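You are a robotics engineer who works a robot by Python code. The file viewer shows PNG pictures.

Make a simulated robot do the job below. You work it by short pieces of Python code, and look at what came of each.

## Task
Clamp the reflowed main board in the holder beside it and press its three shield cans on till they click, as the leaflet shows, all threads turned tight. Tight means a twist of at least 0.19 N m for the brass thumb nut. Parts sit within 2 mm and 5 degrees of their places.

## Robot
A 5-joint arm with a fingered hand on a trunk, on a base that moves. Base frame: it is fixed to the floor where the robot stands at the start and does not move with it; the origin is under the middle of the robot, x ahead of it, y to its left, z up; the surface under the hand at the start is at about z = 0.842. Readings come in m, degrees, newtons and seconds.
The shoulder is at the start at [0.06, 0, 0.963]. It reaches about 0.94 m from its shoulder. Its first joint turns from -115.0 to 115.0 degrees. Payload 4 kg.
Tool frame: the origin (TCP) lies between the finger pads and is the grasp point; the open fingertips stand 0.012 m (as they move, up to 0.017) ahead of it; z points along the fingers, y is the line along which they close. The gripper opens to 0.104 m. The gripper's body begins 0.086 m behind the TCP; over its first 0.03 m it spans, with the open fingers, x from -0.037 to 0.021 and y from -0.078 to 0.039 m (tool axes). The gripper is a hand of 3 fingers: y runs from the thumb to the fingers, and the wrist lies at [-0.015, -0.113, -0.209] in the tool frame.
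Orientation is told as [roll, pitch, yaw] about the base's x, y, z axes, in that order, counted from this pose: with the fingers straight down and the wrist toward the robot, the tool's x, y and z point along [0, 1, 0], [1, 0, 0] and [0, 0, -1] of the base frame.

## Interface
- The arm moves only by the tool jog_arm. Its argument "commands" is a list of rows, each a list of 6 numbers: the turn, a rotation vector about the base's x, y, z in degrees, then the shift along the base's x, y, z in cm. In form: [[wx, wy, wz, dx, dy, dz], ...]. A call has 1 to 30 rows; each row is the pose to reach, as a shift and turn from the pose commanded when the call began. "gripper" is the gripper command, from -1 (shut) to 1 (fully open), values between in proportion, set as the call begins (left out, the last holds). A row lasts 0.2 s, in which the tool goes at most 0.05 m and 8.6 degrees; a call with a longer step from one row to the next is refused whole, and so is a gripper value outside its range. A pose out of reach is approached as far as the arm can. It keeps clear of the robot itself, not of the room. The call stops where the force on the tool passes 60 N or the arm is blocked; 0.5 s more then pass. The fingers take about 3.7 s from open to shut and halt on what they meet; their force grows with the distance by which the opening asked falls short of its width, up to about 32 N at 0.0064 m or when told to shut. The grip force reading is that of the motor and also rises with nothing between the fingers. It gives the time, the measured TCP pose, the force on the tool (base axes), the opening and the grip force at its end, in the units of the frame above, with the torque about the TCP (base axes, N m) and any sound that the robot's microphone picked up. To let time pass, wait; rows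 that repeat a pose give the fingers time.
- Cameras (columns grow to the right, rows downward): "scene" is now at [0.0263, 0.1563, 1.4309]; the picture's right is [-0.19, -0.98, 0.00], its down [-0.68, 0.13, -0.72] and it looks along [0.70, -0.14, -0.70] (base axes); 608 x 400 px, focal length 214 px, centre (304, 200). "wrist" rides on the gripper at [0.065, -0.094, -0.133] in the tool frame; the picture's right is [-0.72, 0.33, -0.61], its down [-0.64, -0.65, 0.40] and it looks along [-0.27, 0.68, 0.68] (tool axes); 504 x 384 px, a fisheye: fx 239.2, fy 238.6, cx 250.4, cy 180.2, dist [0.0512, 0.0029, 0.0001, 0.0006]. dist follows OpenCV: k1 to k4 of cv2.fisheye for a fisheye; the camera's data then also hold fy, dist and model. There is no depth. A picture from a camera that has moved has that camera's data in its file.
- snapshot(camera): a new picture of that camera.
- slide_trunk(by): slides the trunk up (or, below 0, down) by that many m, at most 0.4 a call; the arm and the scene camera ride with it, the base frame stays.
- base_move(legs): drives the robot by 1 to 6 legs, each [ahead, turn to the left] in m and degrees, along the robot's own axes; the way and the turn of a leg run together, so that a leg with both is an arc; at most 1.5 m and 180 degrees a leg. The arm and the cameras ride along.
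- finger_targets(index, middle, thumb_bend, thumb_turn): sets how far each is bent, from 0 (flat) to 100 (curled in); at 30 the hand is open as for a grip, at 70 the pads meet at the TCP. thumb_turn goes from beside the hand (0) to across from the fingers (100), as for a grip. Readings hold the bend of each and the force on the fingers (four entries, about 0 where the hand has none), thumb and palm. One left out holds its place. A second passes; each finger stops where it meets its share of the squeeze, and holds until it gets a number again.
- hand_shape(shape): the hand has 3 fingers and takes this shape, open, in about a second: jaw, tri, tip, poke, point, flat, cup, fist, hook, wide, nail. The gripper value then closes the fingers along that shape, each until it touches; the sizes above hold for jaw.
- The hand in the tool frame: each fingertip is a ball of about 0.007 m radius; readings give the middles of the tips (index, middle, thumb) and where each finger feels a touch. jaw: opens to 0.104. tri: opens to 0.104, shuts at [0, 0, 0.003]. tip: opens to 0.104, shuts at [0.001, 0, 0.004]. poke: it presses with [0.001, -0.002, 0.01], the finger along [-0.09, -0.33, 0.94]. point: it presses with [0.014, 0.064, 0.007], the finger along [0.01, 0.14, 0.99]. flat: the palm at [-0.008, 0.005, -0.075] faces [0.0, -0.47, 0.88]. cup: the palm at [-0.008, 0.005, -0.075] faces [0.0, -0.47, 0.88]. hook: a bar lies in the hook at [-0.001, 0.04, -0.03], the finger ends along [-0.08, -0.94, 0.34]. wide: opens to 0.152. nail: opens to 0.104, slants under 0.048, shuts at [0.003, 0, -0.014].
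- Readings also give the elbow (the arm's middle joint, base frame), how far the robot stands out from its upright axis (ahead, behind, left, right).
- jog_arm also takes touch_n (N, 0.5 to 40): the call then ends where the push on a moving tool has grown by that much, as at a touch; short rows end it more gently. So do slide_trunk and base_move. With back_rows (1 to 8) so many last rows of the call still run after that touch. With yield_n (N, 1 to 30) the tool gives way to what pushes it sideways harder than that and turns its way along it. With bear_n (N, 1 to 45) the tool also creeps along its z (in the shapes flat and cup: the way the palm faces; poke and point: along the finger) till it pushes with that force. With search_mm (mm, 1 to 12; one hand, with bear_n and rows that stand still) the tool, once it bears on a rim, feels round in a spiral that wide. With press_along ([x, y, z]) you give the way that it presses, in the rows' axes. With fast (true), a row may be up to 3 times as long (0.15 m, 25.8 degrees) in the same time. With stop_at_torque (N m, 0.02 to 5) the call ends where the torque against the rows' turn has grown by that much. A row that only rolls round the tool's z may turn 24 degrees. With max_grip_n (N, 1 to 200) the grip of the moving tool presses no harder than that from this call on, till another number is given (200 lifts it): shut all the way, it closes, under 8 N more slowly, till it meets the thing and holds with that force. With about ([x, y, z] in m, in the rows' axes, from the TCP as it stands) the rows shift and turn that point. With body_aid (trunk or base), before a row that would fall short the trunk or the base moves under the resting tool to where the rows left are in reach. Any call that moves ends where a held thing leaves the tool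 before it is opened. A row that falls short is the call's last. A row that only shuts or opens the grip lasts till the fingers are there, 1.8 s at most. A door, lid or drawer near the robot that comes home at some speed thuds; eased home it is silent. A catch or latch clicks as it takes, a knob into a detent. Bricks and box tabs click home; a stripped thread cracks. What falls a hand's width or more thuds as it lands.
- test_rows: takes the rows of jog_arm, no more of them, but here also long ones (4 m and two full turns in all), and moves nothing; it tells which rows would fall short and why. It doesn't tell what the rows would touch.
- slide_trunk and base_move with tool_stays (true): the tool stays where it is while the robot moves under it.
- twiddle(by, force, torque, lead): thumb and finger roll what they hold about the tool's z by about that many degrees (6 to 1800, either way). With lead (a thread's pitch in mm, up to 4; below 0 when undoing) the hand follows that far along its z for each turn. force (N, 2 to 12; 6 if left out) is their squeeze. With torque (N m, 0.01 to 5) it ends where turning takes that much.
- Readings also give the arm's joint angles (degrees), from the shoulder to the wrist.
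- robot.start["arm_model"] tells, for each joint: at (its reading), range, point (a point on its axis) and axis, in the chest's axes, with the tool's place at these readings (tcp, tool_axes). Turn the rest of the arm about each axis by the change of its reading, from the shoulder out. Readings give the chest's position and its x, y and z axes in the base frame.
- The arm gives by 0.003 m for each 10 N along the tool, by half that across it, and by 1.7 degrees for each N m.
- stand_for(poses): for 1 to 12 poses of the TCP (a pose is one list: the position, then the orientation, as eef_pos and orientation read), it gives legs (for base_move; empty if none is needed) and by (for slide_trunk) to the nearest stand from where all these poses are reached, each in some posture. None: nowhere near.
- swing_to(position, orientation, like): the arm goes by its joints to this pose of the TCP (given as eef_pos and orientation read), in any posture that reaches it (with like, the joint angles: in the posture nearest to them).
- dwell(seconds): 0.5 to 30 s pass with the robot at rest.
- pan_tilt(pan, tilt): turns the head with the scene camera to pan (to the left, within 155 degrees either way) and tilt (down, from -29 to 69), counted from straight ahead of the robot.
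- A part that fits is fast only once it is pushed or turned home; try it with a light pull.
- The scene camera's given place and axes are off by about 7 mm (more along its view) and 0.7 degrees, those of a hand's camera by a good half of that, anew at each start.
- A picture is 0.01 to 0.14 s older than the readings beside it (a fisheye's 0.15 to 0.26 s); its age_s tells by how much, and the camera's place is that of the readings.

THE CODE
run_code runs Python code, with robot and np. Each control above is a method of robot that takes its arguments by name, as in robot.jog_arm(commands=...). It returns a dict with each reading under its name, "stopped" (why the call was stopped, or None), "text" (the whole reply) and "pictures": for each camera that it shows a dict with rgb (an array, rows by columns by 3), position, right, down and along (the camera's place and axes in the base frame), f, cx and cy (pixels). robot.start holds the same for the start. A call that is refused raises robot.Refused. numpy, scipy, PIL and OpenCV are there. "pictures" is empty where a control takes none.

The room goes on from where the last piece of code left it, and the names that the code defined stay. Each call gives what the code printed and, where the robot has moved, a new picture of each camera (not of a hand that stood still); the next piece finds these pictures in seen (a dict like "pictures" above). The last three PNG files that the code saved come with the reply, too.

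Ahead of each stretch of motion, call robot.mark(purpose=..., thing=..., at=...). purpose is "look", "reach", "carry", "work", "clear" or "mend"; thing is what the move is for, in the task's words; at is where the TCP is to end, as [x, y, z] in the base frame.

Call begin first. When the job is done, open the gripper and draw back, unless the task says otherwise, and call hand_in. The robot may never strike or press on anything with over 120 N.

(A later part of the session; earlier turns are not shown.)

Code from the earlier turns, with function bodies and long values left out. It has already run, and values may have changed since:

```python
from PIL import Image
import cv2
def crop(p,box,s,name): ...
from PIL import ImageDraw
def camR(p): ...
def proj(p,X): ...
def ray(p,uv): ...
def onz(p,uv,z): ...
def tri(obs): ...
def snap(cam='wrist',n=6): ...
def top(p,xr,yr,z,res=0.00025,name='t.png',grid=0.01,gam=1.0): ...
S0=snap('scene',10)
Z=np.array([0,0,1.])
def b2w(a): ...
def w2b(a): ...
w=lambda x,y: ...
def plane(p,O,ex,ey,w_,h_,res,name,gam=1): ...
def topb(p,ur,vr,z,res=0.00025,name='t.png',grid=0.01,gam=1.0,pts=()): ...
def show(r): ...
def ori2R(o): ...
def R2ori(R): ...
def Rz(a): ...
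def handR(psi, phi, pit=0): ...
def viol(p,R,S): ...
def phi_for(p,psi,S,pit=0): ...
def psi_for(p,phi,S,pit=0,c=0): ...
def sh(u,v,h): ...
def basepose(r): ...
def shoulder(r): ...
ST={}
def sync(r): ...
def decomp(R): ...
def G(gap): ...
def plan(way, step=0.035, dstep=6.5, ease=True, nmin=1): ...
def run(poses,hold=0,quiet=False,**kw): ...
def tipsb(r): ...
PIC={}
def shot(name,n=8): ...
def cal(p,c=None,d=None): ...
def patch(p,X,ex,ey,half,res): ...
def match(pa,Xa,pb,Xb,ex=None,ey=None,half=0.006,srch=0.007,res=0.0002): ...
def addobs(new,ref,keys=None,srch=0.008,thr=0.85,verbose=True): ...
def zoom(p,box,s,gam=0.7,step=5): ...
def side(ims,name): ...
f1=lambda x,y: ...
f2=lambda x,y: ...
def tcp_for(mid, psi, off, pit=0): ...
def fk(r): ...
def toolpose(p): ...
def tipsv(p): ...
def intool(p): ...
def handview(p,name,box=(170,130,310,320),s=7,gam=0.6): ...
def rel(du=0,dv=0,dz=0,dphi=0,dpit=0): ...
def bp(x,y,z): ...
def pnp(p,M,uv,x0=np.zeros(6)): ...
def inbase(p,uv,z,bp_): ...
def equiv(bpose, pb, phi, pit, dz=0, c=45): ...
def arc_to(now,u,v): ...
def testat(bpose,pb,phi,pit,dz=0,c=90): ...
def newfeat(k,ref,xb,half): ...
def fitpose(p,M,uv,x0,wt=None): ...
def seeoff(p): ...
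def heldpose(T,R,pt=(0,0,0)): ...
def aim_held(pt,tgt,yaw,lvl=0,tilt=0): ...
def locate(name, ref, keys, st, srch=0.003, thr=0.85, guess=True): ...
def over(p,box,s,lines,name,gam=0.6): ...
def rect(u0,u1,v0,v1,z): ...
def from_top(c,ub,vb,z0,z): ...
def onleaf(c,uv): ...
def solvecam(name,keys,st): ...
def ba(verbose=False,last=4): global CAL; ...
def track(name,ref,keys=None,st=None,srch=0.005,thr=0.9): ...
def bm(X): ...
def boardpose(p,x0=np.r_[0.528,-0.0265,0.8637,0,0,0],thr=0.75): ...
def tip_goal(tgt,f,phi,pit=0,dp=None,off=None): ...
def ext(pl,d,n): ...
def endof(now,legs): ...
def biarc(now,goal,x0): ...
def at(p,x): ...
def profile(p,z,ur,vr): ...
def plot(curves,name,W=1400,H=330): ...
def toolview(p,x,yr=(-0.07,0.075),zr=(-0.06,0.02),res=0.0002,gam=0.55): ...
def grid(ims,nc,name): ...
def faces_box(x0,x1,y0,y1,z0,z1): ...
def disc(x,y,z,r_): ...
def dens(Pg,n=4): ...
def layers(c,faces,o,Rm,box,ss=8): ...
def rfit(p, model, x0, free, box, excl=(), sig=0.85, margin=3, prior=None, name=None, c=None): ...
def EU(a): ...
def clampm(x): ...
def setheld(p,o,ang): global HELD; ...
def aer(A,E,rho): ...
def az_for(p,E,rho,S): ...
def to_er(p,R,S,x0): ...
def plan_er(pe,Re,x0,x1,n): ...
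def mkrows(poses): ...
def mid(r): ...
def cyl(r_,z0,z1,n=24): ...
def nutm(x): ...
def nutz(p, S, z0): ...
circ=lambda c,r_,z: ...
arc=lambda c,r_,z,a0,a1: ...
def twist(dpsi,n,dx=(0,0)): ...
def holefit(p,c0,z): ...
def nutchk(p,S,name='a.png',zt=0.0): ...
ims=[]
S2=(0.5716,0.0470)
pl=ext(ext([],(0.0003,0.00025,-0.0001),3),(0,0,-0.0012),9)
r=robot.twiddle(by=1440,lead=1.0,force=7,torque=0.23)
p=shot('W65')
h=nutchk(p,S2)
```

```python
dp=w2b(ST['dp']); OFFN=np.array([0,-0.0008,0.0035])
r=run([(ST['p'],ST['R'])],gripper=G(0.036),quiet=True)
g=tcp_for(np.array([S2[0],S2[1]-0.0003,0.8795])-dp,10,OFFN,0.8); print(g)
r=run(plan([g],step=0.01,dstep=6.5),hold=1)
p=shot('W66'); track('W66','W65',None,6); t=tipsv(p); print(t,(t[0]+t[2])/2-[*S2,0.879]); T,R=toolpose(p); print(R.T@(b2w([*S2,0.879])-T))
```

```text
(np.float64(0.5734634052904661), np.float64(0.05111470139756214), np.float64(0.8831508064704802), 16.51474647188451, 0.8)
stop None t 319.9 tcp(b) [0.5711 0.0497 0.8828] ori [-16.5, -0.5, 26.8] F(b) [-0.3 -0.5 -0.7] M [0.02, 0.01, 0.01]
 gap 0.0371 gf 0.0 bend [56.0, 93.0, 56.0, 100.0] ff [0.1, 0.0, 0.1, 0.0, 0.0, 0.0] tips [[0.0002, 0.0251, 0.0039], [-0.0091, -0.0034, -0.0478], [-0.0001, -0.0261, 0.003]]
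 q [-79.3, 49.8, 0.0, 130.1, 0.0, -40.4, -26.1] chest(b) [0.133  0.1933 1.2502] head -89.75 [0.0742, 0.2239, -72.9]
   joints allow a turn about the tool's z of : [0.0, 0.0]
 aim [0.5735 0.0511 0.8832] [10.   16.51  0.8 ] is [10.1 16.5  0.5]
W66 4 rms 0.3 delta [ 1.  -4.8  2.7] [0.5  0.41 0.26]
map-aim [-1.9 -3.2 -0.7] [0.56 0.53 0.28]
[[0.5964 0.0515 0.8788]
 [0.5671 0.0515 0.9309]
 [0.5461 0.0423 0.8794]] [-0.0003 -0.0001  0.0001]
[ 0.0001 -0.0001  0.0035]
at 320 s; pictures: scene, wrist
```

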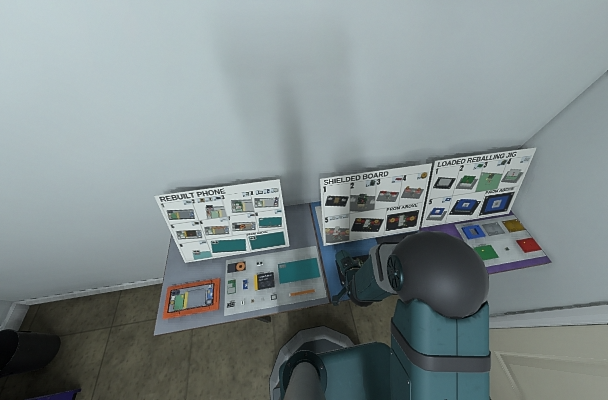

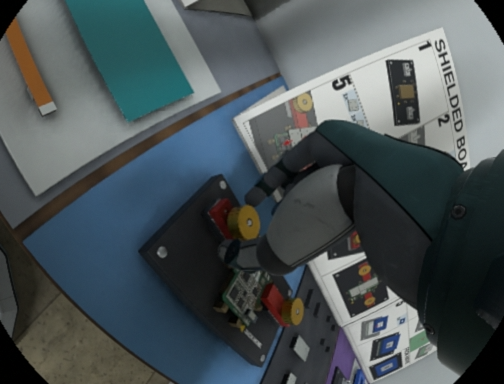

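```python
pl=[(ST['p'],ST['R'])]+twist(-1.5,29,(-0.0003,-0.0014))
r=run(pl,gripper=-1,max_grip_n=26,stop_at_torque=0.22); print(r['text'])
p=shot('W67'); track('W67','W65',None,6,srch=0.007,thr=0.8); print(tipsv(p))
```

```text
(synced)
stop stopped in row 22: the torque grew by the amount asked; the commanded pose is now the measured one t 327.2 tcp(b) [0.57   0.0503 0.8822] ori [4.9, -0.9, -3.0] F(b) [-2.8 -3.9 -0.4] M [-0.05, -0.03, 0.25]
 gap 0.0183 gf 26.4 bend [64.0, 100.0, 62.0, 100.0] ff [25.2, 0.0, 0.0, 0.0, 28.3, 0.0] tips [[0.0016, 0.0148, 0.0041], [-0.0095, -0.002, -0.0584], [-0.0016, -0.0172, 0.0023]]
 q [-76.4, 49.6, 0.0, 129.5, 0.0, -37.2, 8.0] chest(b) [0.133  0.1931 1.2509] head -89.76 [0.0742, 0.2238, -73.0]
   touch : [[0.0016, 0.0123, 0.0039], None, [-0.0005, -0.0127, 0.0026]]
   joints allow a turn about the tool's z of : [0.0, 0.0]
   stopped in row 22 : the torque grew by the amount asked; the commanded pose is now the measured one
 aim [0.5723 0.0479 0.8832] [-33.5  -15.22   0.8 ] is [-19.7  -4.9   0.9]
time_s: 327.2
eef_pos: [0.5315, 0.212, 0.8822]
orientation: [4.9, -0.9, -3.0]
force: [-1.6, -4.5, -0.4]
moment: [-0.05, -0.03, 0.25]
finger_gap: 0.0183
grasp_force: 26.4
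shape: tip
bend: [64.0, 100.0, 62.0, 100.0]
finger forces: [25.2, 0.0, 0.0, 0.0, 28.3, 0.0]
fingertips: [[0.0016, 0.0148, 0.0041], [-0.0095, -0.002, -0.0584], [-0.0016, -0.0172, 0.0023]]
touch: [[0.0016, 0.0123, 0.0039], -, [-0.0005, -0.0127, 0.0026]]
joint angles: [-76.4, 49.6, 0.0, 129.5, 0.0, -37.2, 8.0]
elbow: [0.3705, 0.1841, 1.444]
joints allow a turn about the tool's z of: [0.0, 0.0]
trunk travel left (down, up): [-0.763, 0.227]
robot x, y, heading: [0.0742, 0.2238, -73.0]
stands out: [0.286, 0.286, 0.48, 0.326]
chest position: [0.0719, 0.2232, 1.2509]
chest axes: [[0.2913, -0.9566, -0.0005], [0.9566, 0.2913, 0.0001], [0.0, -0.0005, 1.0]]
head pan, tilt: [79.9, 57.9]
stopped in row 22: the torque grew by the amount asked; the commanded pose is now the measured one
W67 4 rms 0.32 delta [ 1.3 -6.5  0.8] [ 0.6   0.25 -0.1 ]
map-aim [ 0.9 -3.6  0.1] [ 0.72  0.05 -0.08]
[[0.5856 0.0436 0.8785]
 [0.5633 0.0334 0.9394]
 [0.5543 0.0513 0.8796]]
at 327 s; pictures: scene, wrist
```

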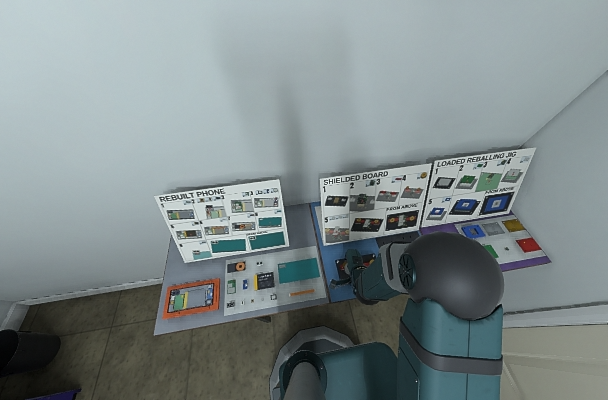

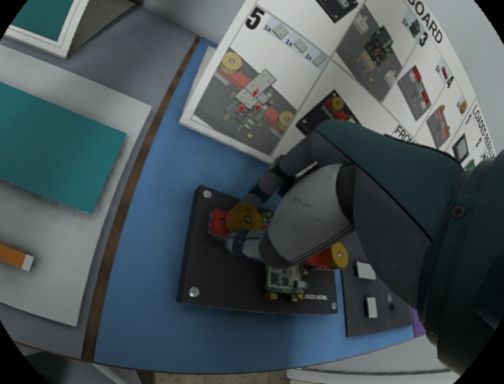

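```python
robot.mark(purpose='clear',thing='brass thumb nut',at=list(map(float,ST['p']+[0,0,0.03])))
r=run([(ST['p'],ST['R'])],gripper=G(0.036),max_grip_n=8,quiet=True); print(r['stopped'],r['finger_gap'],r['force'],r['moment'])
ims=[]
for n in ('W2','W19','W28','W30','W35','W41','W42','W56','W57','W59'):
    q=PIC[n]; c=cal(q); uv=proj(c,b2w([0.536,-0.2245,0.847])).astype(int); d=w2b(c['position'])-[0.536,-0.2245,0.847]; print(n,uv,d,np.linalg.norm(d).round(3))
    ims.append(zoom(q,(uv[0]-20,uv[1]-20,uv[0]+20,uv[1]+20),8,0.8,step=1000))
grid(ims,5,'a.png')
```

```text
None 0.0379 [0.5, 0.3, -0.5] [0.0, 0.0, 0.01]
W2 [205 343] [-0.0131  0.1658  0.1456] 0.221
W19 [148 289] [-0.0262  0.0367  0.1726] 0.178
W28 [120 320] [0.0019 0.0497 0.1545] 0.162
W30 [130 316] [-0.0033  0.0494  0.1414] 0.15
W35 [22 22] [0.1399 0.1931 0.1848] 0.302
W41 [228 270] [0.0002 0.1078 0.1558] 0.19
W42 [258 338] [0.0484 0.129  0.16  ] 0.211
W56 [187 270] [-0.0017  0.079   0.1699] 0.187
W57 [191 263] [-0.004   0.0706  0.1425] 0.159
W59 [200 263] [-0.0033  0.0769  0.1427] 0.162
at 329 s; pictures: scene, wrist, a.png
```

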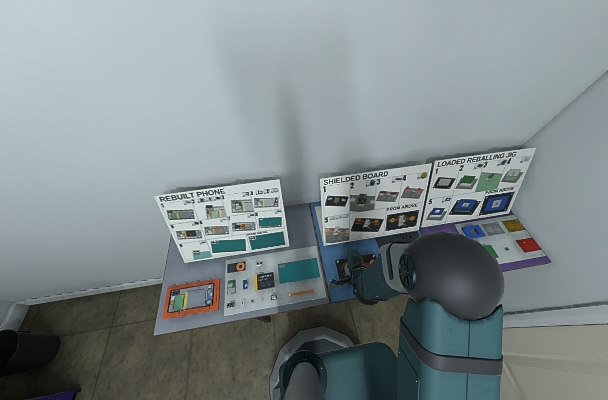

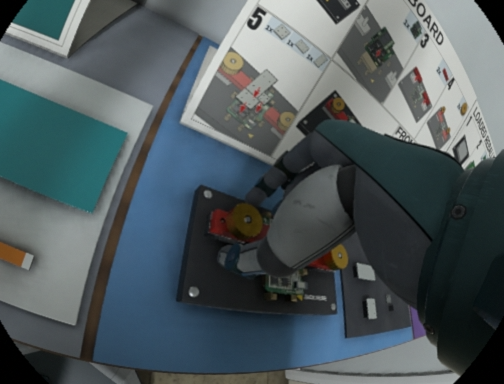

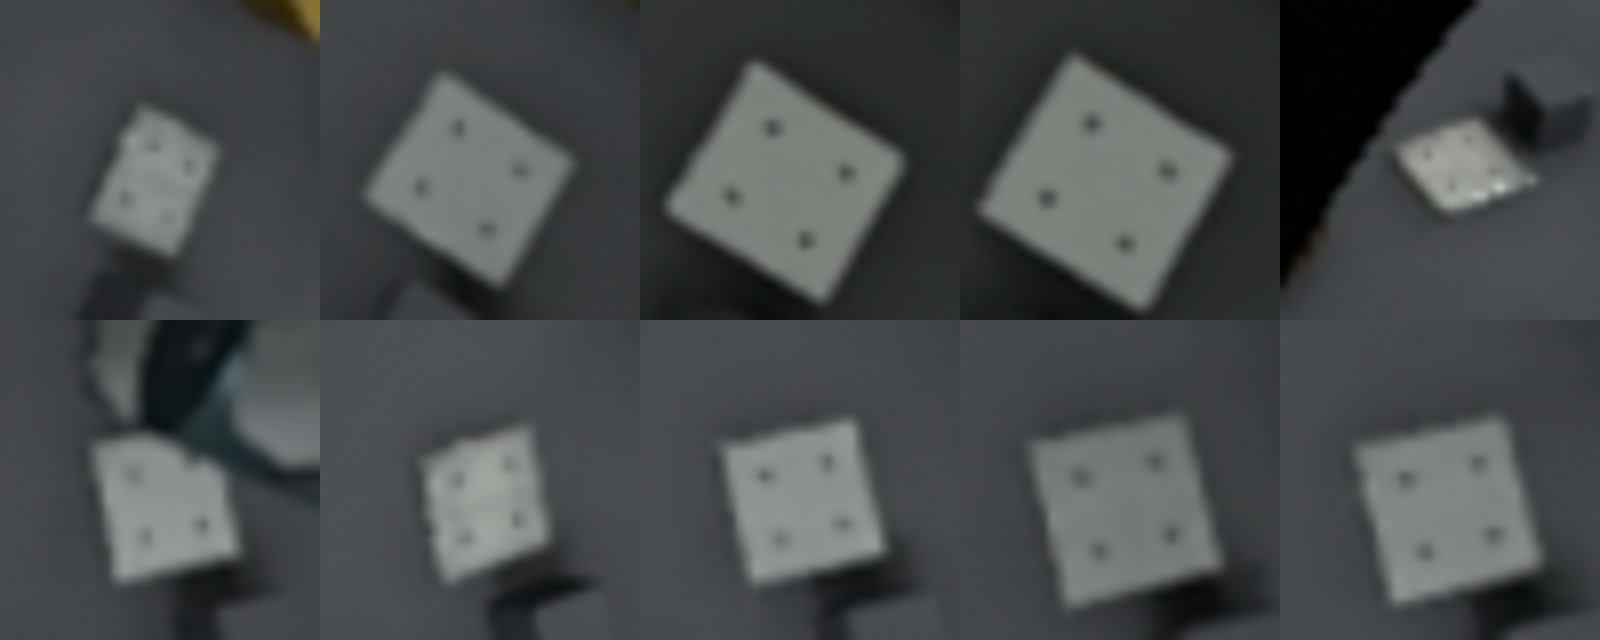

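```python
def canm(x):
    # x: u,v,ztop,rx,ry,yaw,L,W,h,dx,dy,zd
    L,W_,h,dx,dy,zd=x[6:12]
    F=faces_box(-L/2,L/2,-W_/2,W_/2,-h,0); F=F[1:]+F[:1]
    F+=[disc(a*dx,b*dy,zd,0.00045) for a in(-1,1) for b in(-1,1)]
    return F,b2w(x[:3]),EU(x[3:6])
def cbox(q,x,m=6):
    F,o,Rm=canm(x); uv=proj(cal(q),np.concatenate([f[0] for f in F])@Rm.T+o); return (int(uv[:,0].min()-m),int(uv[:,1].min()-m),int(uv[:,0].max()+m),int(uv[:,1].max()+m))
XS=np.array([0.536,-0.2245,0.8468,0,0,90,0.0142,0.013,0.0014,0.0034,0.003,0])
np.set_printoptions(precision=5,suppress=True,linewidth=200)
for n in ('W2','W19','W30','W42','W56','W57','W59'):
    print(n,end=' '); x=rfit(PIC[n],canm,XS,{0:1e-4,1:1e-4,5:0.5,6:1e-4,7:1e-4,8:2e-4,9:1e-4,10:1e-4},cbox(PIC[n],XS),margin=2,sig=0.6,name='a.png' if n=='W59' else None)
```

```text
W2 rms 3.03 x [ 0.5345  -0.22404  0.8468   0.       0.      89.68747  0.01347  0.01256  0.00043  0.0035   0.00319  0.     ] sd [0.00005 0.00006 0.29131 0.00015 0.00011 0.0002  0.00009 0.00007]
W19 rms 1.62 x [ 0.53449 -0.22391  0.8468   0.       0.      89.86882  0.0139   0.01274  0.0019   0.00336  0.00304  0.     ] sd [0.00002 0.00003 0.1544  0.00006 0.00005 0.00026 0.00004 0.00004]
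W30 rms 1.36 x [ 0.53433 -0.22411  0.8468   0.       0.      90.12236  0.01385  0.01304  0.00136  0.0033   0.00308  0.     ] sd [0.00001 0.00002 0.09371 0.00004 0.00002 0.0002  0.00002 0.00002]
W42 rms 3.62 x [ 0.53435 -0.22401  0.8468   0.       0.      90.94201  0.01393  0.01262  0.00283  0.0037   0.00304  0.     ] sd [0.00003 0.00002 0.24039 0.00005 0.00006 0.00065 0.00004 0.00005]
W56 rms 2.47 x [ 0.53456 -0.22415  0.8468   0.       0.      90.3902   0.01409  0.01302  0.00233  0.00319  0.00304  0.     ] sd [0.00001 0.00002 0.15738 0.00005 0.00003 0.00121 0.00003 0.00003]
W57 rms 1.96 x [ 0.53449 -0.22424  0.8468   0.       0.      91.15714  0.01417  0.01294  0.00251  0.00332  0.00303  0.     ] sd [0.00002 0.00002 0.14233 0.00004 0.00003 0.00075 0.00004 0.00004]
W59 rms 2.13 x [ 0.53447 -0.22429  0.8468   0.       0.      90.77879  0.01413  0.01285  0.0034   0.00334  0.00307  0.     ] sd [0.00001 0.00002 0.12533 0.00003 0.00003 0.00072 0.00004 0.00003]
at 329 s; pictures: a.png
```

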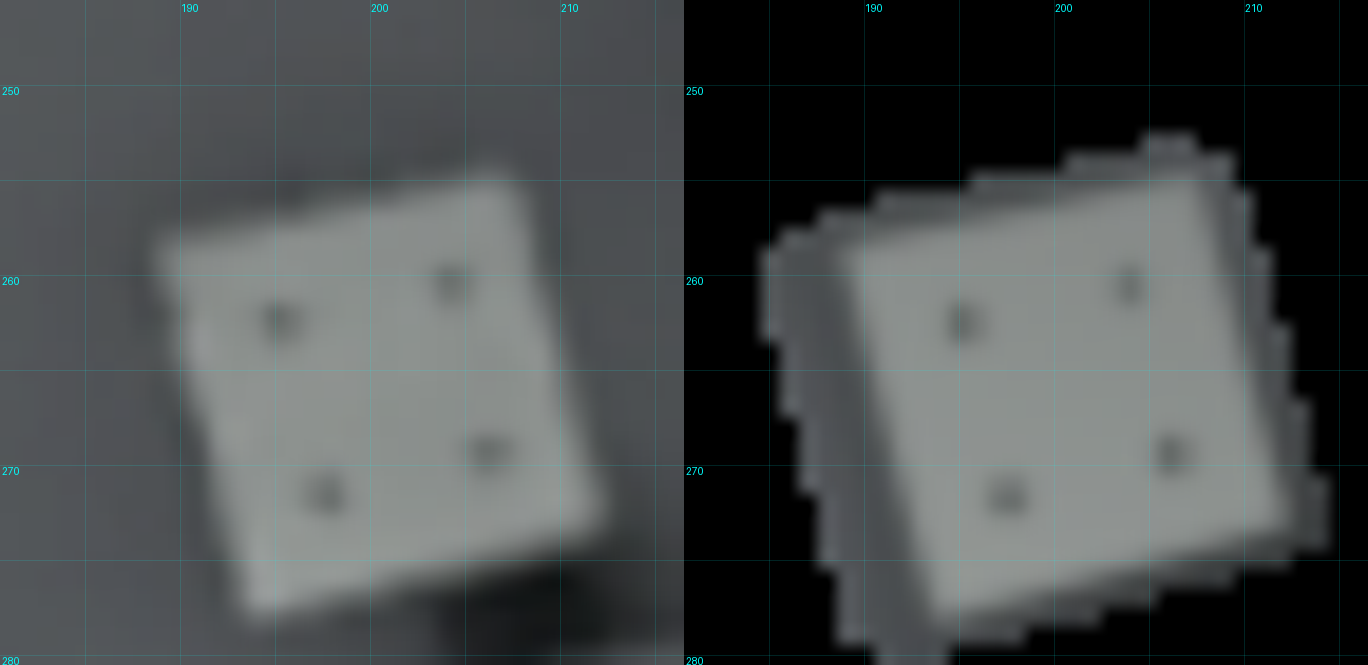

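```python
XM=np.array([0.5198,-0.1578,0.8542,0,0,0,0.0255,0.0195,0.0014,0.0061,0.0046,0])
XL=np.array([0.5668,-0.1558,0.854,0,0,90,0.0418,0.020,0.0014,0.0102,0.0048,0])
for X in (XM,XL):
  for n in ('W2','W42','W56','W57','W59'):
    try: print(n,end=' '); x=rfit(PIC[n],canm,X,{0:1e-4,1:1e-4,5:0.5,6:1e-4,7:1e-4,9:1e-4,10:1e-4,**({8:2e-4} if n in('W2','W42') else {})},cbox(PIC[n],X),margin=2,sig=0.6)
    except Exception as e: print(e)
```

```text
W2 rms 1.95 x [ 0.51946 -0.15757  0.8542   0.       0.       0.34282  0.02547  0.01945  0.00126  0.00609  0.00469  0.     ] sd [0.00001 0.00001 0.04685 0.00002 0.00003 0.00002 0.00003 0.00009]
W42 operands could not be broadcast together with shapes (56,46) (27,46) 
W56 rms 1.99 x [ 0.51941 -0.15783  0.8542   0.       0.       0.33446  0.0256   0.01921  0.0014   0.00619  0.00467  0.     ] sd [0.00001 0.00001 0.03695 0.00002 0.00002 0.00002 0.00002]
W57 rms 1.88 x [ 0.51924 -0.15774  0.8542   0.       0.       0.28158  0.02563  0.01944  0.0014   0.00621  0.00466  0.     ] sd [0.00001 0.      0.02766 0.00001 0.00001 0.00001 0.00001]
W59 rms 1.76 x [ 0.51922 -0.15772  0.8542   0.       0.       0.2539   0.02554  0.01944  0.0014   0.00619  0.00468  0.     ] sd [0.00001 0.00001 0.02578 0.00002 0.00002 0.00001 0.00001]
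W2 rms 1.59 x [ 0.5671  -0.15549  0.854    0.       0.      90.2337   0.04167  0.02006  0.00143  0.01017  0.00476  0.     ] sd [0.00003 0.00002 0.03999 0.00004 0.00005 0.00005 0.00004 0.00014]
W42 rms 1.87 x [ 0.56722 -0.1556   0.854    0.       0.      90.19381  0.04146  0.02001  0.00166  0.0103   0.0048   0.     ] sd [0.00001 0.00002 0.02751 0.00005 0.00003 0.00003 0.00002 0.00018]
W56 rms 2.06 x [ 0.56723 -0.15549  0.854    0.       0.      90.33367  0.04179  0.01994  0.0014   0.01028  0.00481  0.     ] sd [0.00001 0.00001 0.02621 0.00001 0.00002 0.00002 0.00002]
W57 rms 1.71 x [ 0.56717 -0.15545  0.854    0.       0.      90.40767  0.04187  0.02005  0.0014   0.01029  0.00479  0.     ] sd [0.00001 0.00001 0.01964 0.00001 0.00002 0.00002 0.00002]
W59 rms 1.76 x [ 0.56719 -0.15548  0.854    0.       0.      90.454    0.04184  0.02003  0.0014   0.01031  0.00481  0.     ] sd [0.00001 0.00001 0.01813 0.00001 0.00002 0.00002 0.00001]
at 329 s; pictures: none, as the robot has not moved
```

```python
sc=snap('scene',4); r=ST['r']
C=np.array(r['chest position']); A=np.array(r['chest axes'])
print('cam in chest',A@(np.array(sc['position'])-C))
I=zoom(sc,(200,250,608,400),4,0.7,step=50); d=ImageDraw.Draw(I)
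for z,col in ((0.0,'red'),(0.3,'lime'),(0.84,'cyan')):
    for t_ in np.linspace(0,6.28,80):
        X=np.array([C[0],C[1],z])+ (0.286 if z<0.5 else 0.08)*(np.cos(t_)*A[0]+np.sin(t_)*A[1]); uv=(proj(sc,X)+.5-[200,250])*4; d.ellipse([uv[0]-2,uv[1]-2,uv[0]+2,uv[1]+2],fill=col)
I.save('a.png')
grid([Image.fromarray(PIC[n]['rgb']) for n in ('W10','W15','W33','W35','W37','W38')],3,'b.png')
```

```text
cam in chest [-0.04708  0.24467  0.44788]
at 329 s; pictures: a.png, b.png
```

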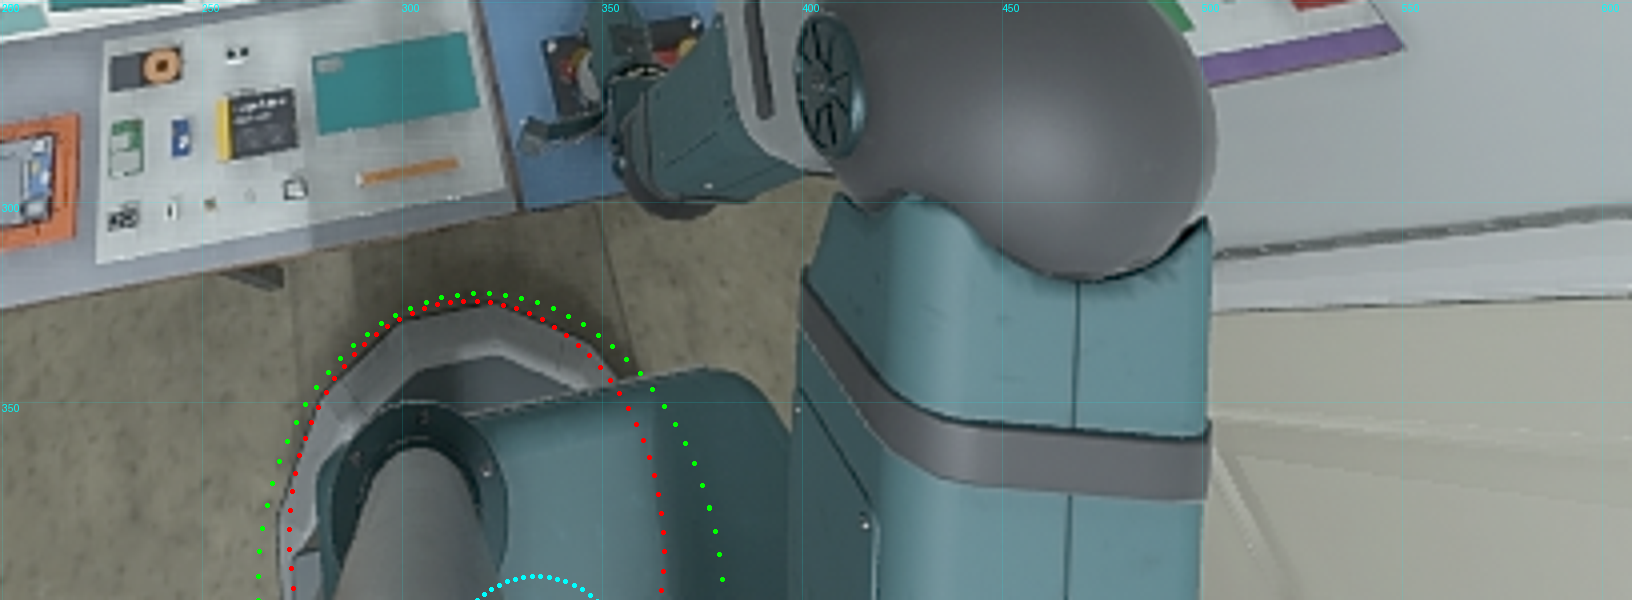

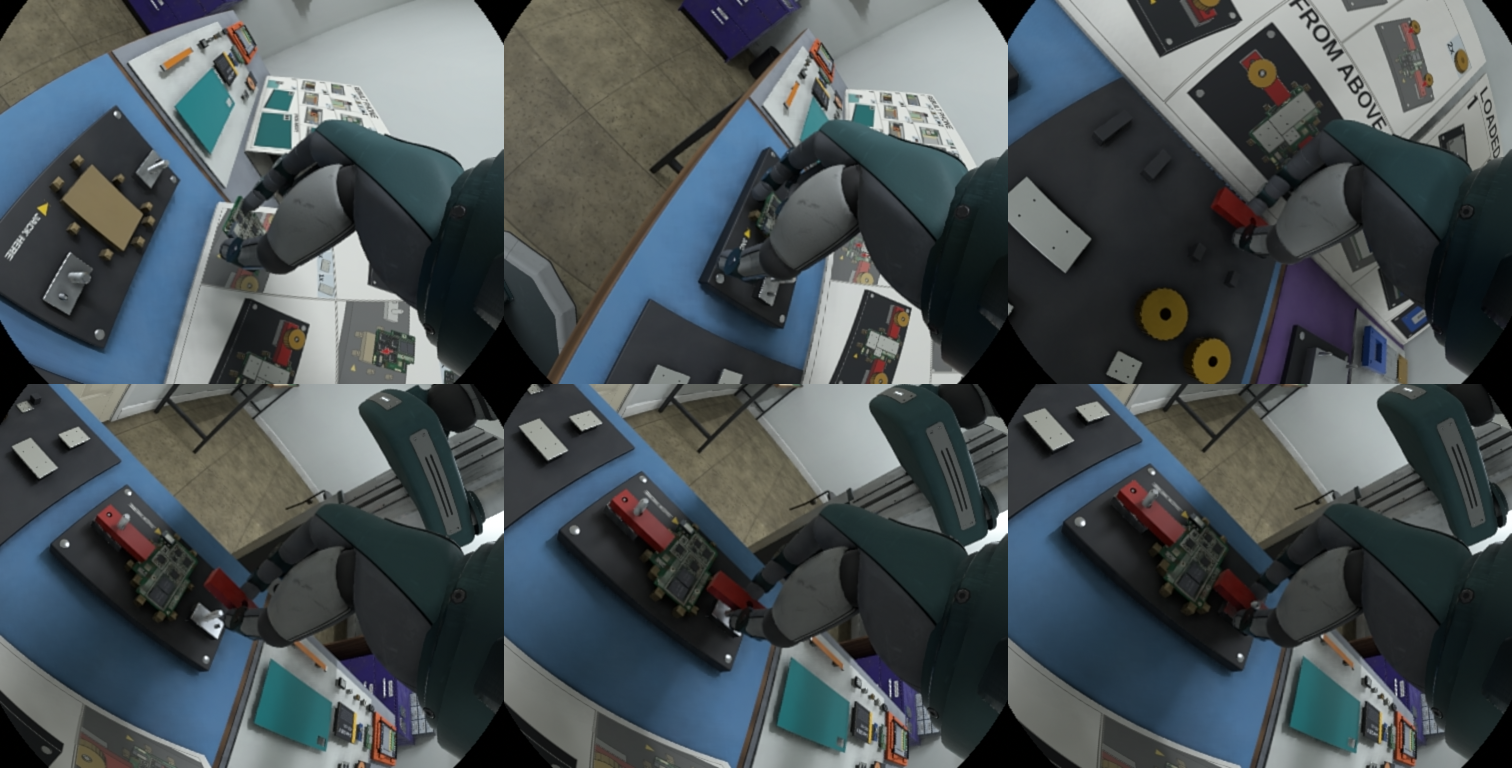

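```python
q=PIC['W35']; c=cal(q); r_=q['r']; C=np.array(r_['chest position']); A=np.array(r_['chest axes']); print(basepose(r_),A@(c['position']-C))
xs=np.arange(-0.4,0.4,0.001); zs=np.arange(1.4,0.5,-0.001); Xg,Zg=np.meshgrid(xs,zs)
P_=np.array([C[0],C[1],0])+Xg[...,None]*A[0]+0.0*A[1]+Zg[...,None]*Z
uv=proj(c,P_).astype(np.float32); im=cv2.remap(q['rgb'],uv[...,0],uv[...,1],cv2.INTER_CUBIC); I=Image.fromarray((255*(im/255.)**0.6).astype(np.uint8)); d=ImageDraw.Draw(I,'RGBA')
for x in np.arange(-0.4,0.41,0.05): d.line([((x+0.4)*1000,0),((x+0.4)*1000,900)],fill=(255,255,0,60)); d.text(((x+0.4)*1000,2),'%.2f'%x,fill='yellow')
for z in np.arange(0.5,1.41,0.1): d.line([(0,(1.4-z)*1000),(800,(1.4-z)*1000)],fill=(255,255,0,60)); d.text((2,(1.4-z)*1000),'%.1f'%z,fill='yellow')
I.save('a.png')
zoom(PIC['W15'],(0,0,340,384),3,0.6,step=1000).save('b.png')
zoom(PIC['W35'],(100,0,350,180),5,0.6,step=1000).save('c.png')
```

```text
[  0.1334    0.19374 -89.75271] [ 0.22765  0.5416  -0.2176 ]
at 329 s; pictures: a.png, b.png, c.png
```

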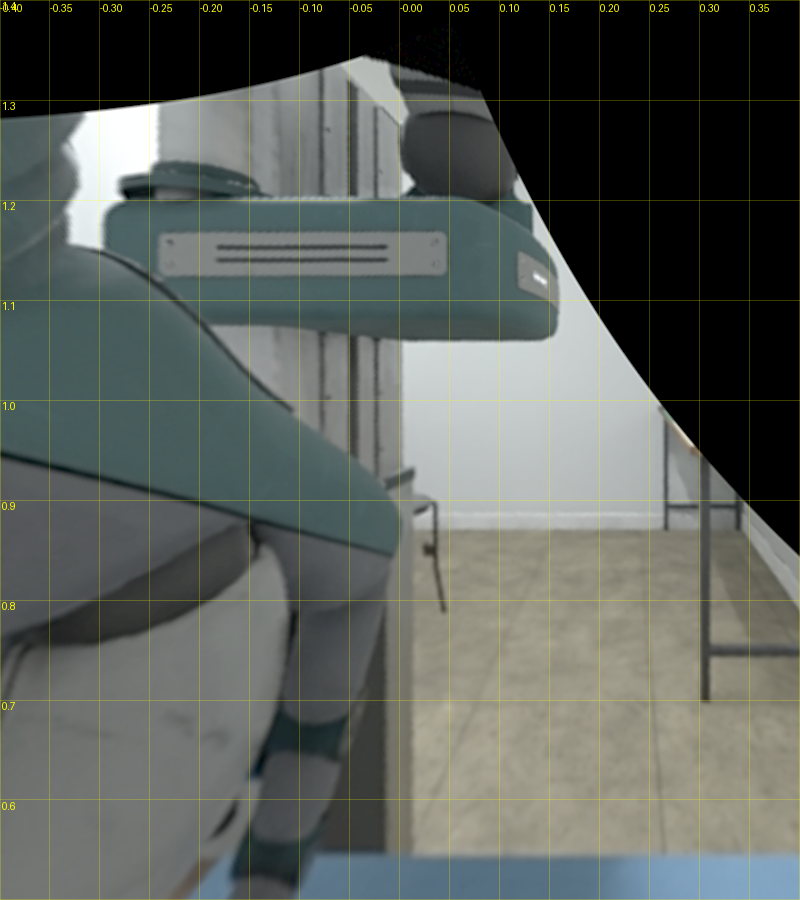

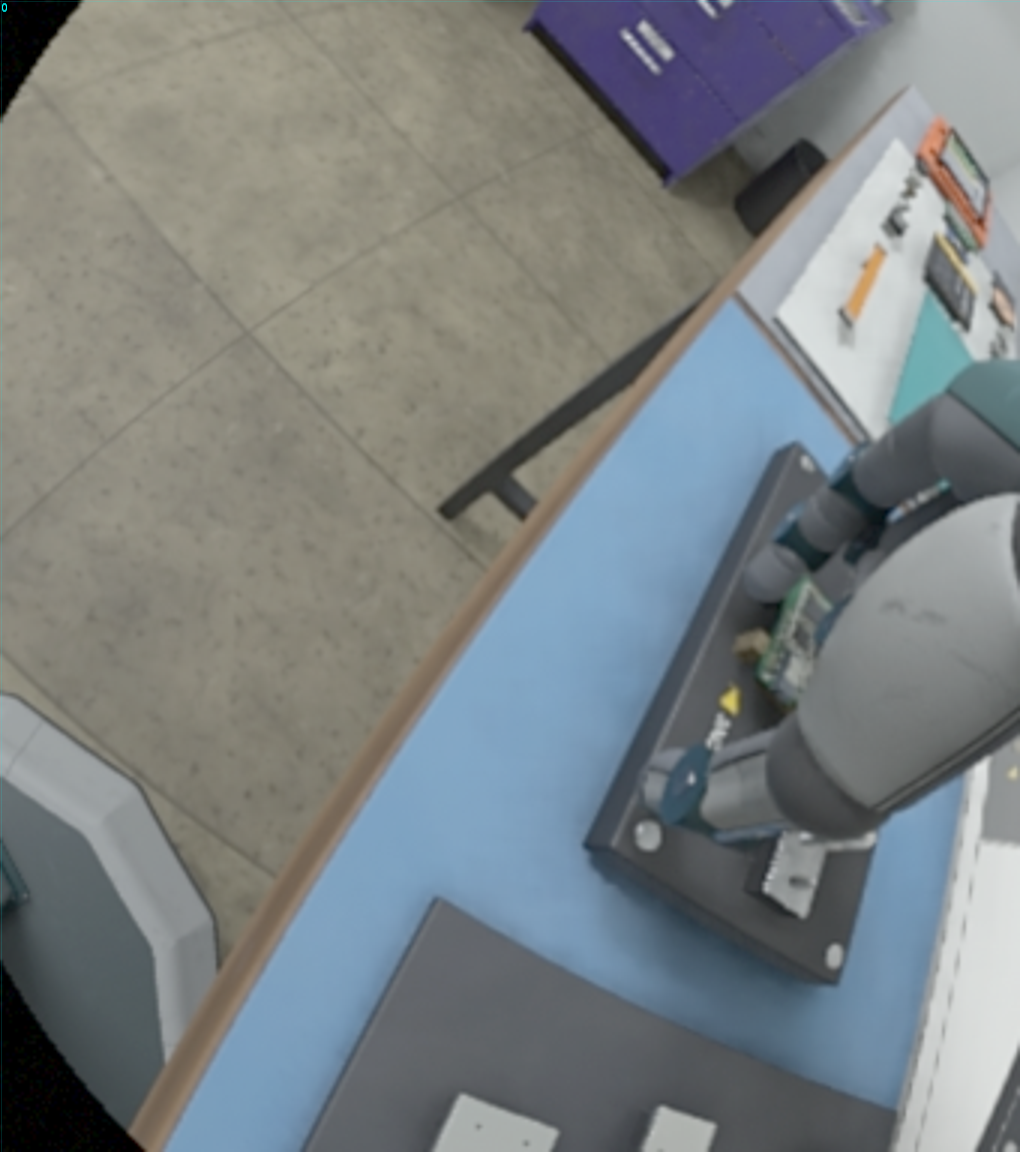

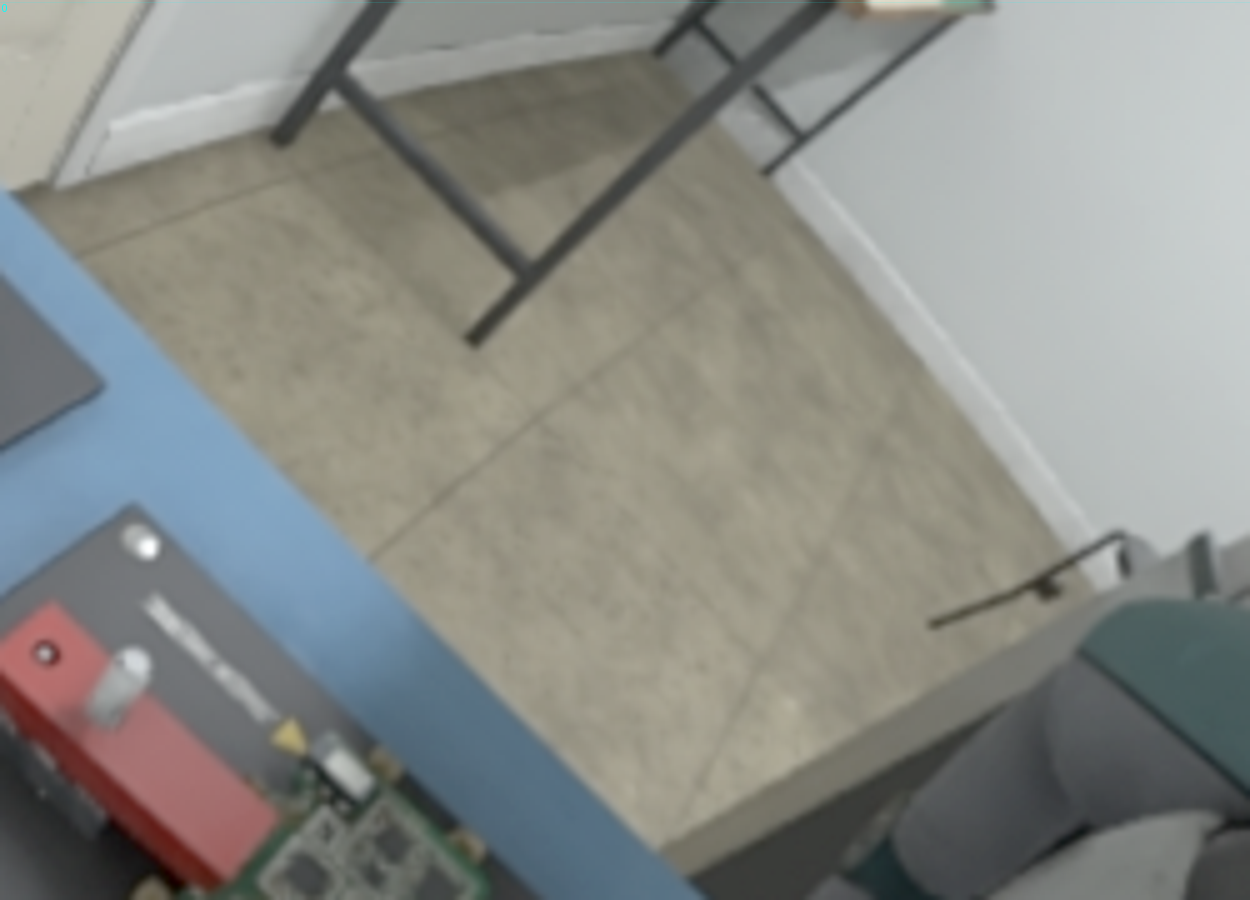

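```python
print('rear edge',w2b(onz(sc,(315,202),0.842)),'edge',w2b(onz(sc,(329,302),0.842)))
I=zoom(S0,(0,100,608,400),3,0.6,step=1000); d=ImageDraw.Draw(I)
for z,col in ((0.0,'red'),(0.2,'lime')):
    for t_ in np.linspace(0,6.28,120):
        X=b2w([0.44+0.29*np.cos(t_),0.10+0.326*np.sin(t_),z]); uv=(proj(S0,X)+.5-[0,100])*3; d.ellipse([uv[0]-1.5,uv[1]-1.5,uv[0]+1.5,uv[1]+1.5],fill=col)
I.save('a.png')
for bp_ in ((0.44,0.10,0),(0.42,0.11,15),(0.40,0.12,25),(0.37,0.13,30)):
  for dz in (0,0.1,0.2):
    out=[]
    for X in (XL,XM,XS):
        f=phi_for(b2w([X[0],X[1],0.85]),-90,sh(*bp_),0)
        out.append((round(f,1),testat(bp_,[X[0],X[1],0.85],f,0,dz,-85)[1][:60]))
    print(bp_,dz,out)
```

```text
rear edge [0.88652 0.10117 0.842  ] edge [0.45949 0.13556 0.842  ]
Traceback (most recent call last):
  File "code125", line 12, in <module>
    out.append((round(f,1),testat(bp_,[X[0],X[1],0.85],f,0,dz,-85)[1][:60]))
                           ~~~~~~^^^^^^^^^^^^^^^^^^^^^^^^^^^^^^^^^
  File "code31", line 5, in testat
    return round(psi,1),robot.test_rows(commands=mkrows(pl))['text'].split('\n')[0]
                        ~~~~~~~~~~~~~~~^^^^^^^^^^^^^^^^^^^^^
Refused: the rows must be a list of 1 to 30 entries
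at 329 s; pictures: a.png
```

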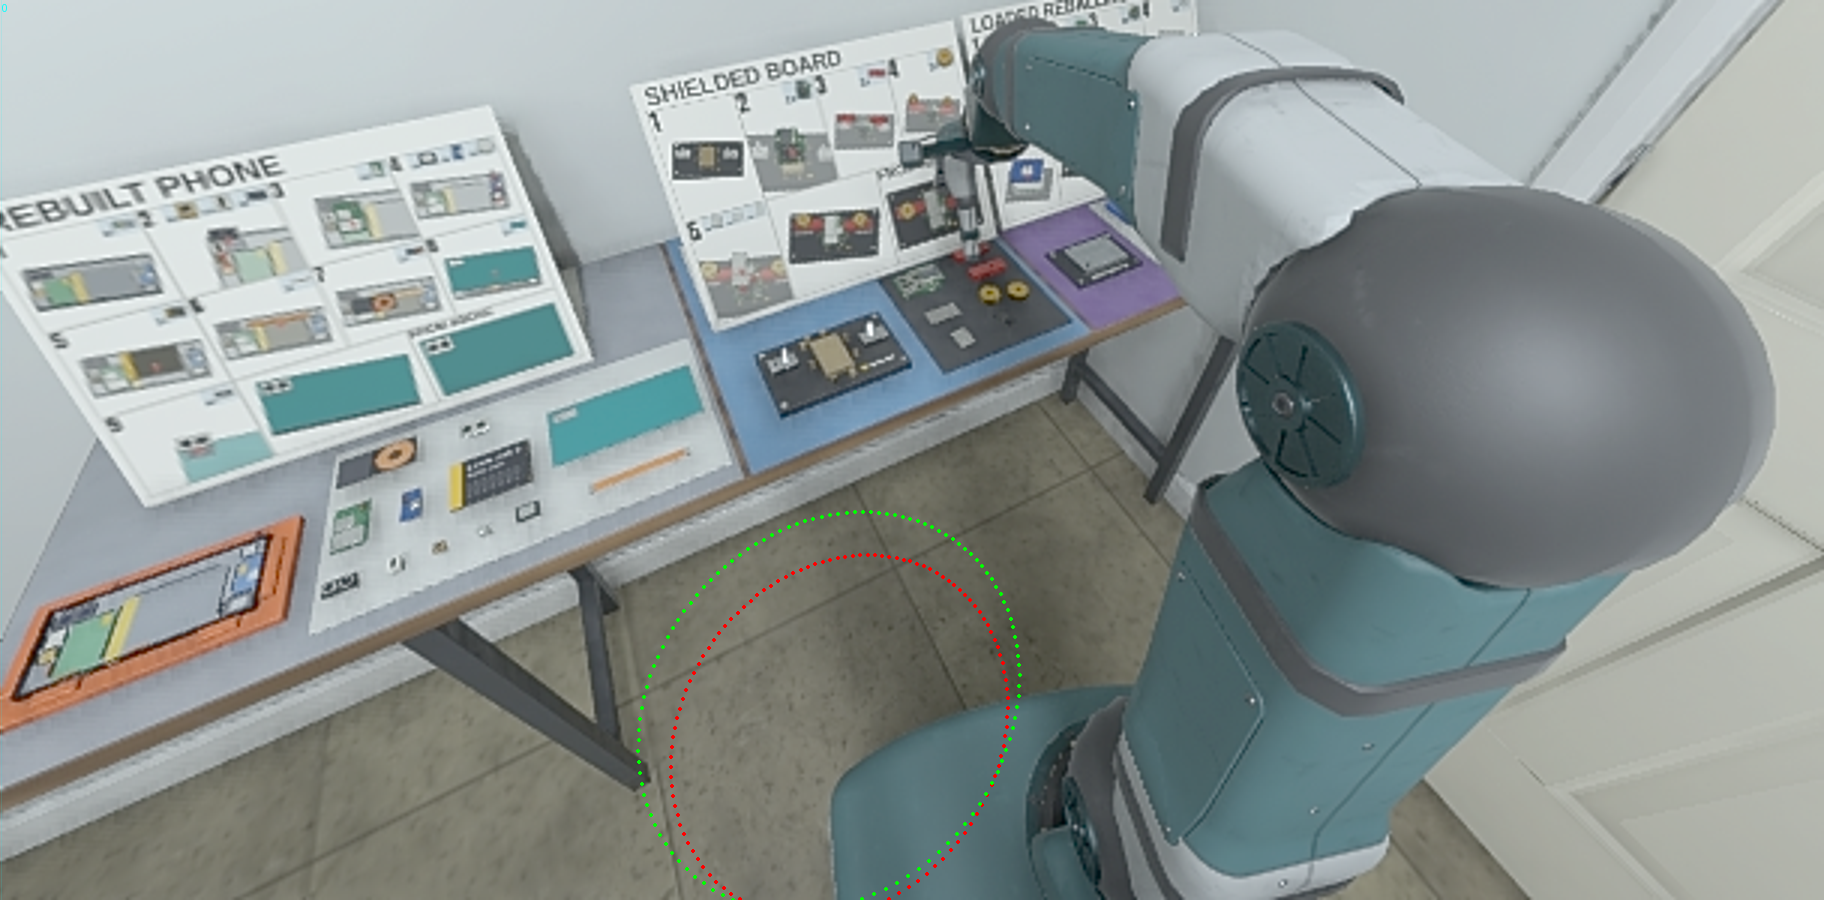

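```python
print('leg',w2b(onz(S0,(648/3,100+781/3),0)),w2b(onz(S0,(637/3,100+791/3),0)),w2b(onz(S0,(618/3,100+608/3),0)),'skirt',w2b(onz(S0,(850/3,100+482/3),0)))
def testat(bpose,pb,phi,pit,dz=0,c=90):
    psi,ps=equiv(bpose,pb,phi,pit,dz,c); now=basepose(ST['r']); S=ST['S']
    d0=w2b(ST['p']-S); d1=w2b(ps[0]-S); a0=np.arctan2(d0[1],d0[0]); a1=np.arctan2(d1[1],d1[0]); h=np.radians(now[2])
    a0=h+(a0-h+np.pi)%(2*np.pi)-np.pi; a1=h+(a1-h+np.pi)%(2*np.pi)-np.pi
    _,f0,p0=decomp(ST['R']); pl=[]
    for t_,k in [(i/14,0) for i in range(1,15)]+[(1,i/14) for i in range(1,15)]:
        a_=a0+(a1-a0)*t_; r_=np.hypot(*d0[:2])+(np.hypot(*d1[:2])-np.hypot(*d0[:2]))*k; z=d0[2]+(d1[2]-d0[2])*t_
        p_=S+b2w([r_*np.cos(a_),r_*np.sin(a_),z]); f=f0+(phi-f0)*t_; pi=p0+(pit-p0)*t_
        pl.append((p_,handR(psi_for(p_,f,S,pi,np.degrees(a_)),f,pi)))
    return round(psi,1),robot.test_rows(commands=mkrows(pl))['text'].replace('\n',' ')
for bp_ in ((0.44,0.10,0),(0.42,0.11,15),(0.40,0.12,25),(0.37,0.13,30)):
  for dz in (0,0.1,0.2):
    print(bp_,dz)
    for X in (XL,XM,XS):
        f=phi_for(b2w([X[0],X[1],0.85]),-90,sh(*bp_),0)
        print('    ',round(f,1),testat(bp_,[X[0],X[1],0.85],f,0,dz,-85)[1][:170])
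```

```text
leg [0.4917 0.4594 0.    ] [0.486   0.47978 0.     ] [0.82845 0.45552 0.     ] skirt [ 0.87322 -0.10519  0.     ]
(0.44, 0.1, 0) 0
     -7.5 would fall short: row 25, 26, 27, 28 (row 25: joint 3 at its end (1 is at the shoulder); short by 0.006 m and 0.0 degrees; the last pose is in reach with the trunk moved 
     -0.7 would fall short: row 25, 26, 27, 28 (row 25: joint 3 at its end (1 is at the shoulder); short by 0.008 m and 0.0 degrees; the last pose is in reach with the trunk moved 
     -2.5 every row is in reach fingertips at the last pose, as now bent (base frame): [[-0.233, 0.03, 0.846], [-0.209, 0.049, 0.898], [-0.184, 0.046, 0.847]]
(0.44, 0.1, 0) 0.1
     -7.5 every row is in reach fingertips at the last pose, as now bent (base frame): [[-0.159, 0.02, 0.746], [-0.135, 0.044, 0.797], [-0.109, 0.036, 0.747]]
     -0.7 every row is in reach fingertips at the last pose, as now bent (base frame): [[-0.174, 0.065, 0.746], [-0.149, 0.083, 0.798], [-0.125, 0.081, 0.747]]
     -2.5 every row is in reach fingertips at the last pose, as now bent (base frame): [[-0.233, 0.03, 0.746], [-0.209, 0.049, 0.798], [-0.184, 0.046, 0.747]]
(0.44, 0.1, 0) 0.2
     -7.5 every row is in reach fingertips at the last pose, as now bent (base frame): [[-0.159, 0.02, 0.646], [-0.135, 0.044, 0.697], [-0.109, 0.036, 0.647]]
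     -0.7 every row is in reach fingertips at the last pose, as now bent (base frame): [[-0.174, 0.065, 0.646], [-0.149, 0.083, 0.698], [-0.125, 0.081, 0.647]]
     -2.5 every row is in reach fingertips at the last pose, as now bent (base frame): [[-0.233, 0.03, 0.646], [-0.209, 0.049, 0.698], [-0.184, 0.046, 0.647]]
(0.42, 0.11, 15) 0
     -9.9 would fall short: row 27, 28 (row 27: joint 3 at its end (1 is at the shoulder); short by 0.005 m and 0.0 degrees; the last pose is in reach with the trunk moved by 0.05 
     -3.5 would fall short: row 27, 28 (row 27: joint 3 at its end (1 is at the shoulder); short by 0.011 m and 0.0 degrees; the last pose is in reach with the trunk moved by 0.05 
     -4.7 every row is in reach fingertips at the last pose, as now bent (base frame): [[-0.282, 0.095, 0.846], [-0.254, 0.11, 0.897], [-0.231, 0.098, 0.847]]
(0.42, 0.11, 15) 0.1
     -9.9 every row is in reach fingertips at the last pose, as now bent (base frame): [[-0.213, 0.067, 0.746], [-0.184, 0.085, 0.796], [-0.161, 0.069, 0.747]]
     -3.5 every row is in reach fingertips at the last pose, as now bent (base frame): [[-0.216, 0.114, 0.746], [-0.188, 0.127, 0.798], [-0.164, 0.117, 0.747]]
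     -4.7 every row is in reach fingertips at the last pose, as now bent (base frame): [[-0.282, 0.095, 0.746], [-0.254, 0.11, 0.797], [-0.231, 0.098, 0.747]]
(0.42, 0.11, 15) 0.2
     -9.9 every row is in reach fingertips at the last pose, as now bent (base frame): [[-0.213, 0.067, 0.646], [-0.184, 0.085, 0.696], [-0.161, 0.069, 0.647]]
     -3.5 every row is in reach fingertips at the last pose, as now bent (base frame): [[-0.216, 0.114, 0.646], [-0.188, 0.127, 0.698], [-0.164, 0.117, 0.647]]
     -4.7 every row is in reach fingertips at the last pose, as now bent (base frame): [[-0.282, 0.095, 0.646], [-0.254, 0.11, 0.697], [-0.231, 0.098, 0.647]]
(0.4, 0.12, 25) 0
     -12.3 every row is in reach fingertips at the last pose, as now bent (base frame): [[-0.248, 0.1, 0.846], [-0.217, 0.116, 0.895], [-0.197, 0.094, 0.847]]
     -6.3 every row is in reach fingertips at the last pose, as now bent (base frame): [[-0.244, 0.147, 0.846], [-0.213, 0.158, 0.897], [-0.192, 0.141, 0.847]]
     -7.0 every row is in reach fingertips at the last pose, as now bent (base frame): [[-0.312, 0.141, 0.846], [-0.281, 0.152, 0.897], [-0.26, 0.134, 0.847]]
(0.4, 0.12, 25) 0.1
     -12.3 every row is in reach fingertips at the last pose, as now bent (base frame): [[-0.248, 0.1, 0.746], [-0.217, 0.116, 0.795], [-0.197, 0.094, 0.747]]
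     -6.3 every row is in reach fingertips at the last pose, as now bent (base frame): [[-0.244, 0.147, 0.746], [-0.213, 0.158, 0.797], [-0.192, 0.141, 0.747]]
     -7.0 every row is in reach fingertips at the last pose, as now bent (base frame): [[-0.312, 0.141, 0.746], [-0.281, 0.152, 0.797], [-0.26, 0.134, 0.747]]
(0.4, 0.12, 25) 0.2
     -12.3 every row is in reach fingertips at the last pose, as now bent (base frame): [[-0.248, 0.1, 0.646], [-0.217, 0.116, 0.695], [-0.197, 0.094, 0.647]]
     -6.3 every row is in reach fingertips at the last pose, as now bent (base frame): [[-0.244, 0.147, 0.646], [-0.213, 0.158, 0.697], [-0.192, 0.141, 0.647]]
     -7.0 every row is in reach fingertips at the last pose, as now bent (base frame): [[-0.312, 0.141, 0.646], [-0.281, 0.152, 0.697], [-0.26, 0.134, 0.647]]
(0.37, 0.13, 30) 0
     -15.8 every row is in reach fingertips at the last pose, as now bent (base frame): [[-0.275, 0.101, 0.846], [-0.241, 0.117, 0.894], [-0.224, 0.091, 0.847]]
     -10.0 every row is in reach fingertips at the last pose, as now bent (base frame): [[-0.266, 0.148, 0.846], [-0.233, 0.159, 0.896], [-0.215, 0.137, 0.847]]
     -10.0 every row is in reach fingertips at the last pose, as now bent (base frame): [[-0.334, 0.147, 0.846], [-0.302, 0.158, 0.896], [-0.284, 0.137, 0.847]]
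(0.37, 0.13, 30) 0.1
     -15.8 every row is in reach fingertips at the last pose, as now bent (base frame): [[-0.275, 0.101, 0.746], [-0.241, 0.117, 0.794], [-0.224, 0.091, 0.747]]
     -10.0 every row is in reach fingertips at the last pose, as now bent (base frame): [[-0.266, 0.148, 0.746], [-0.233, 0.159, 0.796], [-0.215, 0.137, 0.747]]
     -10.0 every row is in reach fingertips at the last pose, as now bent (base frame): [[-0.334, 0.147, 0.746], [-0.302, 0.158, 0.796], [-0.284, 0.137, 0.747]]
(0.37, 0.13, 30) 0.2
     -15.8 every row is in reach fingertips at the last pose, as now bent (base frame): [[-0.275, 0.101, 0.646], [-0.241, 0.117, 0.694], [-0.224, 0.091, 0.647]]
     -10.0 every row is in reach fingertips at the last pose, as now bent (base frame): [[-0.266, 0.148, 0.646], [-0.233, 0.159, 0.696], [-0.215, 0.137, 0.647]]
     -10.0 every row is in reach fingertips at the last pose, as now bent (base frame): [[-0.334, 0.147, 0.646], [-0.302, 0.158, 0.696], [-0.284, 0.137, 0.647]]
at 329 s; pictures: scene, wrist
```

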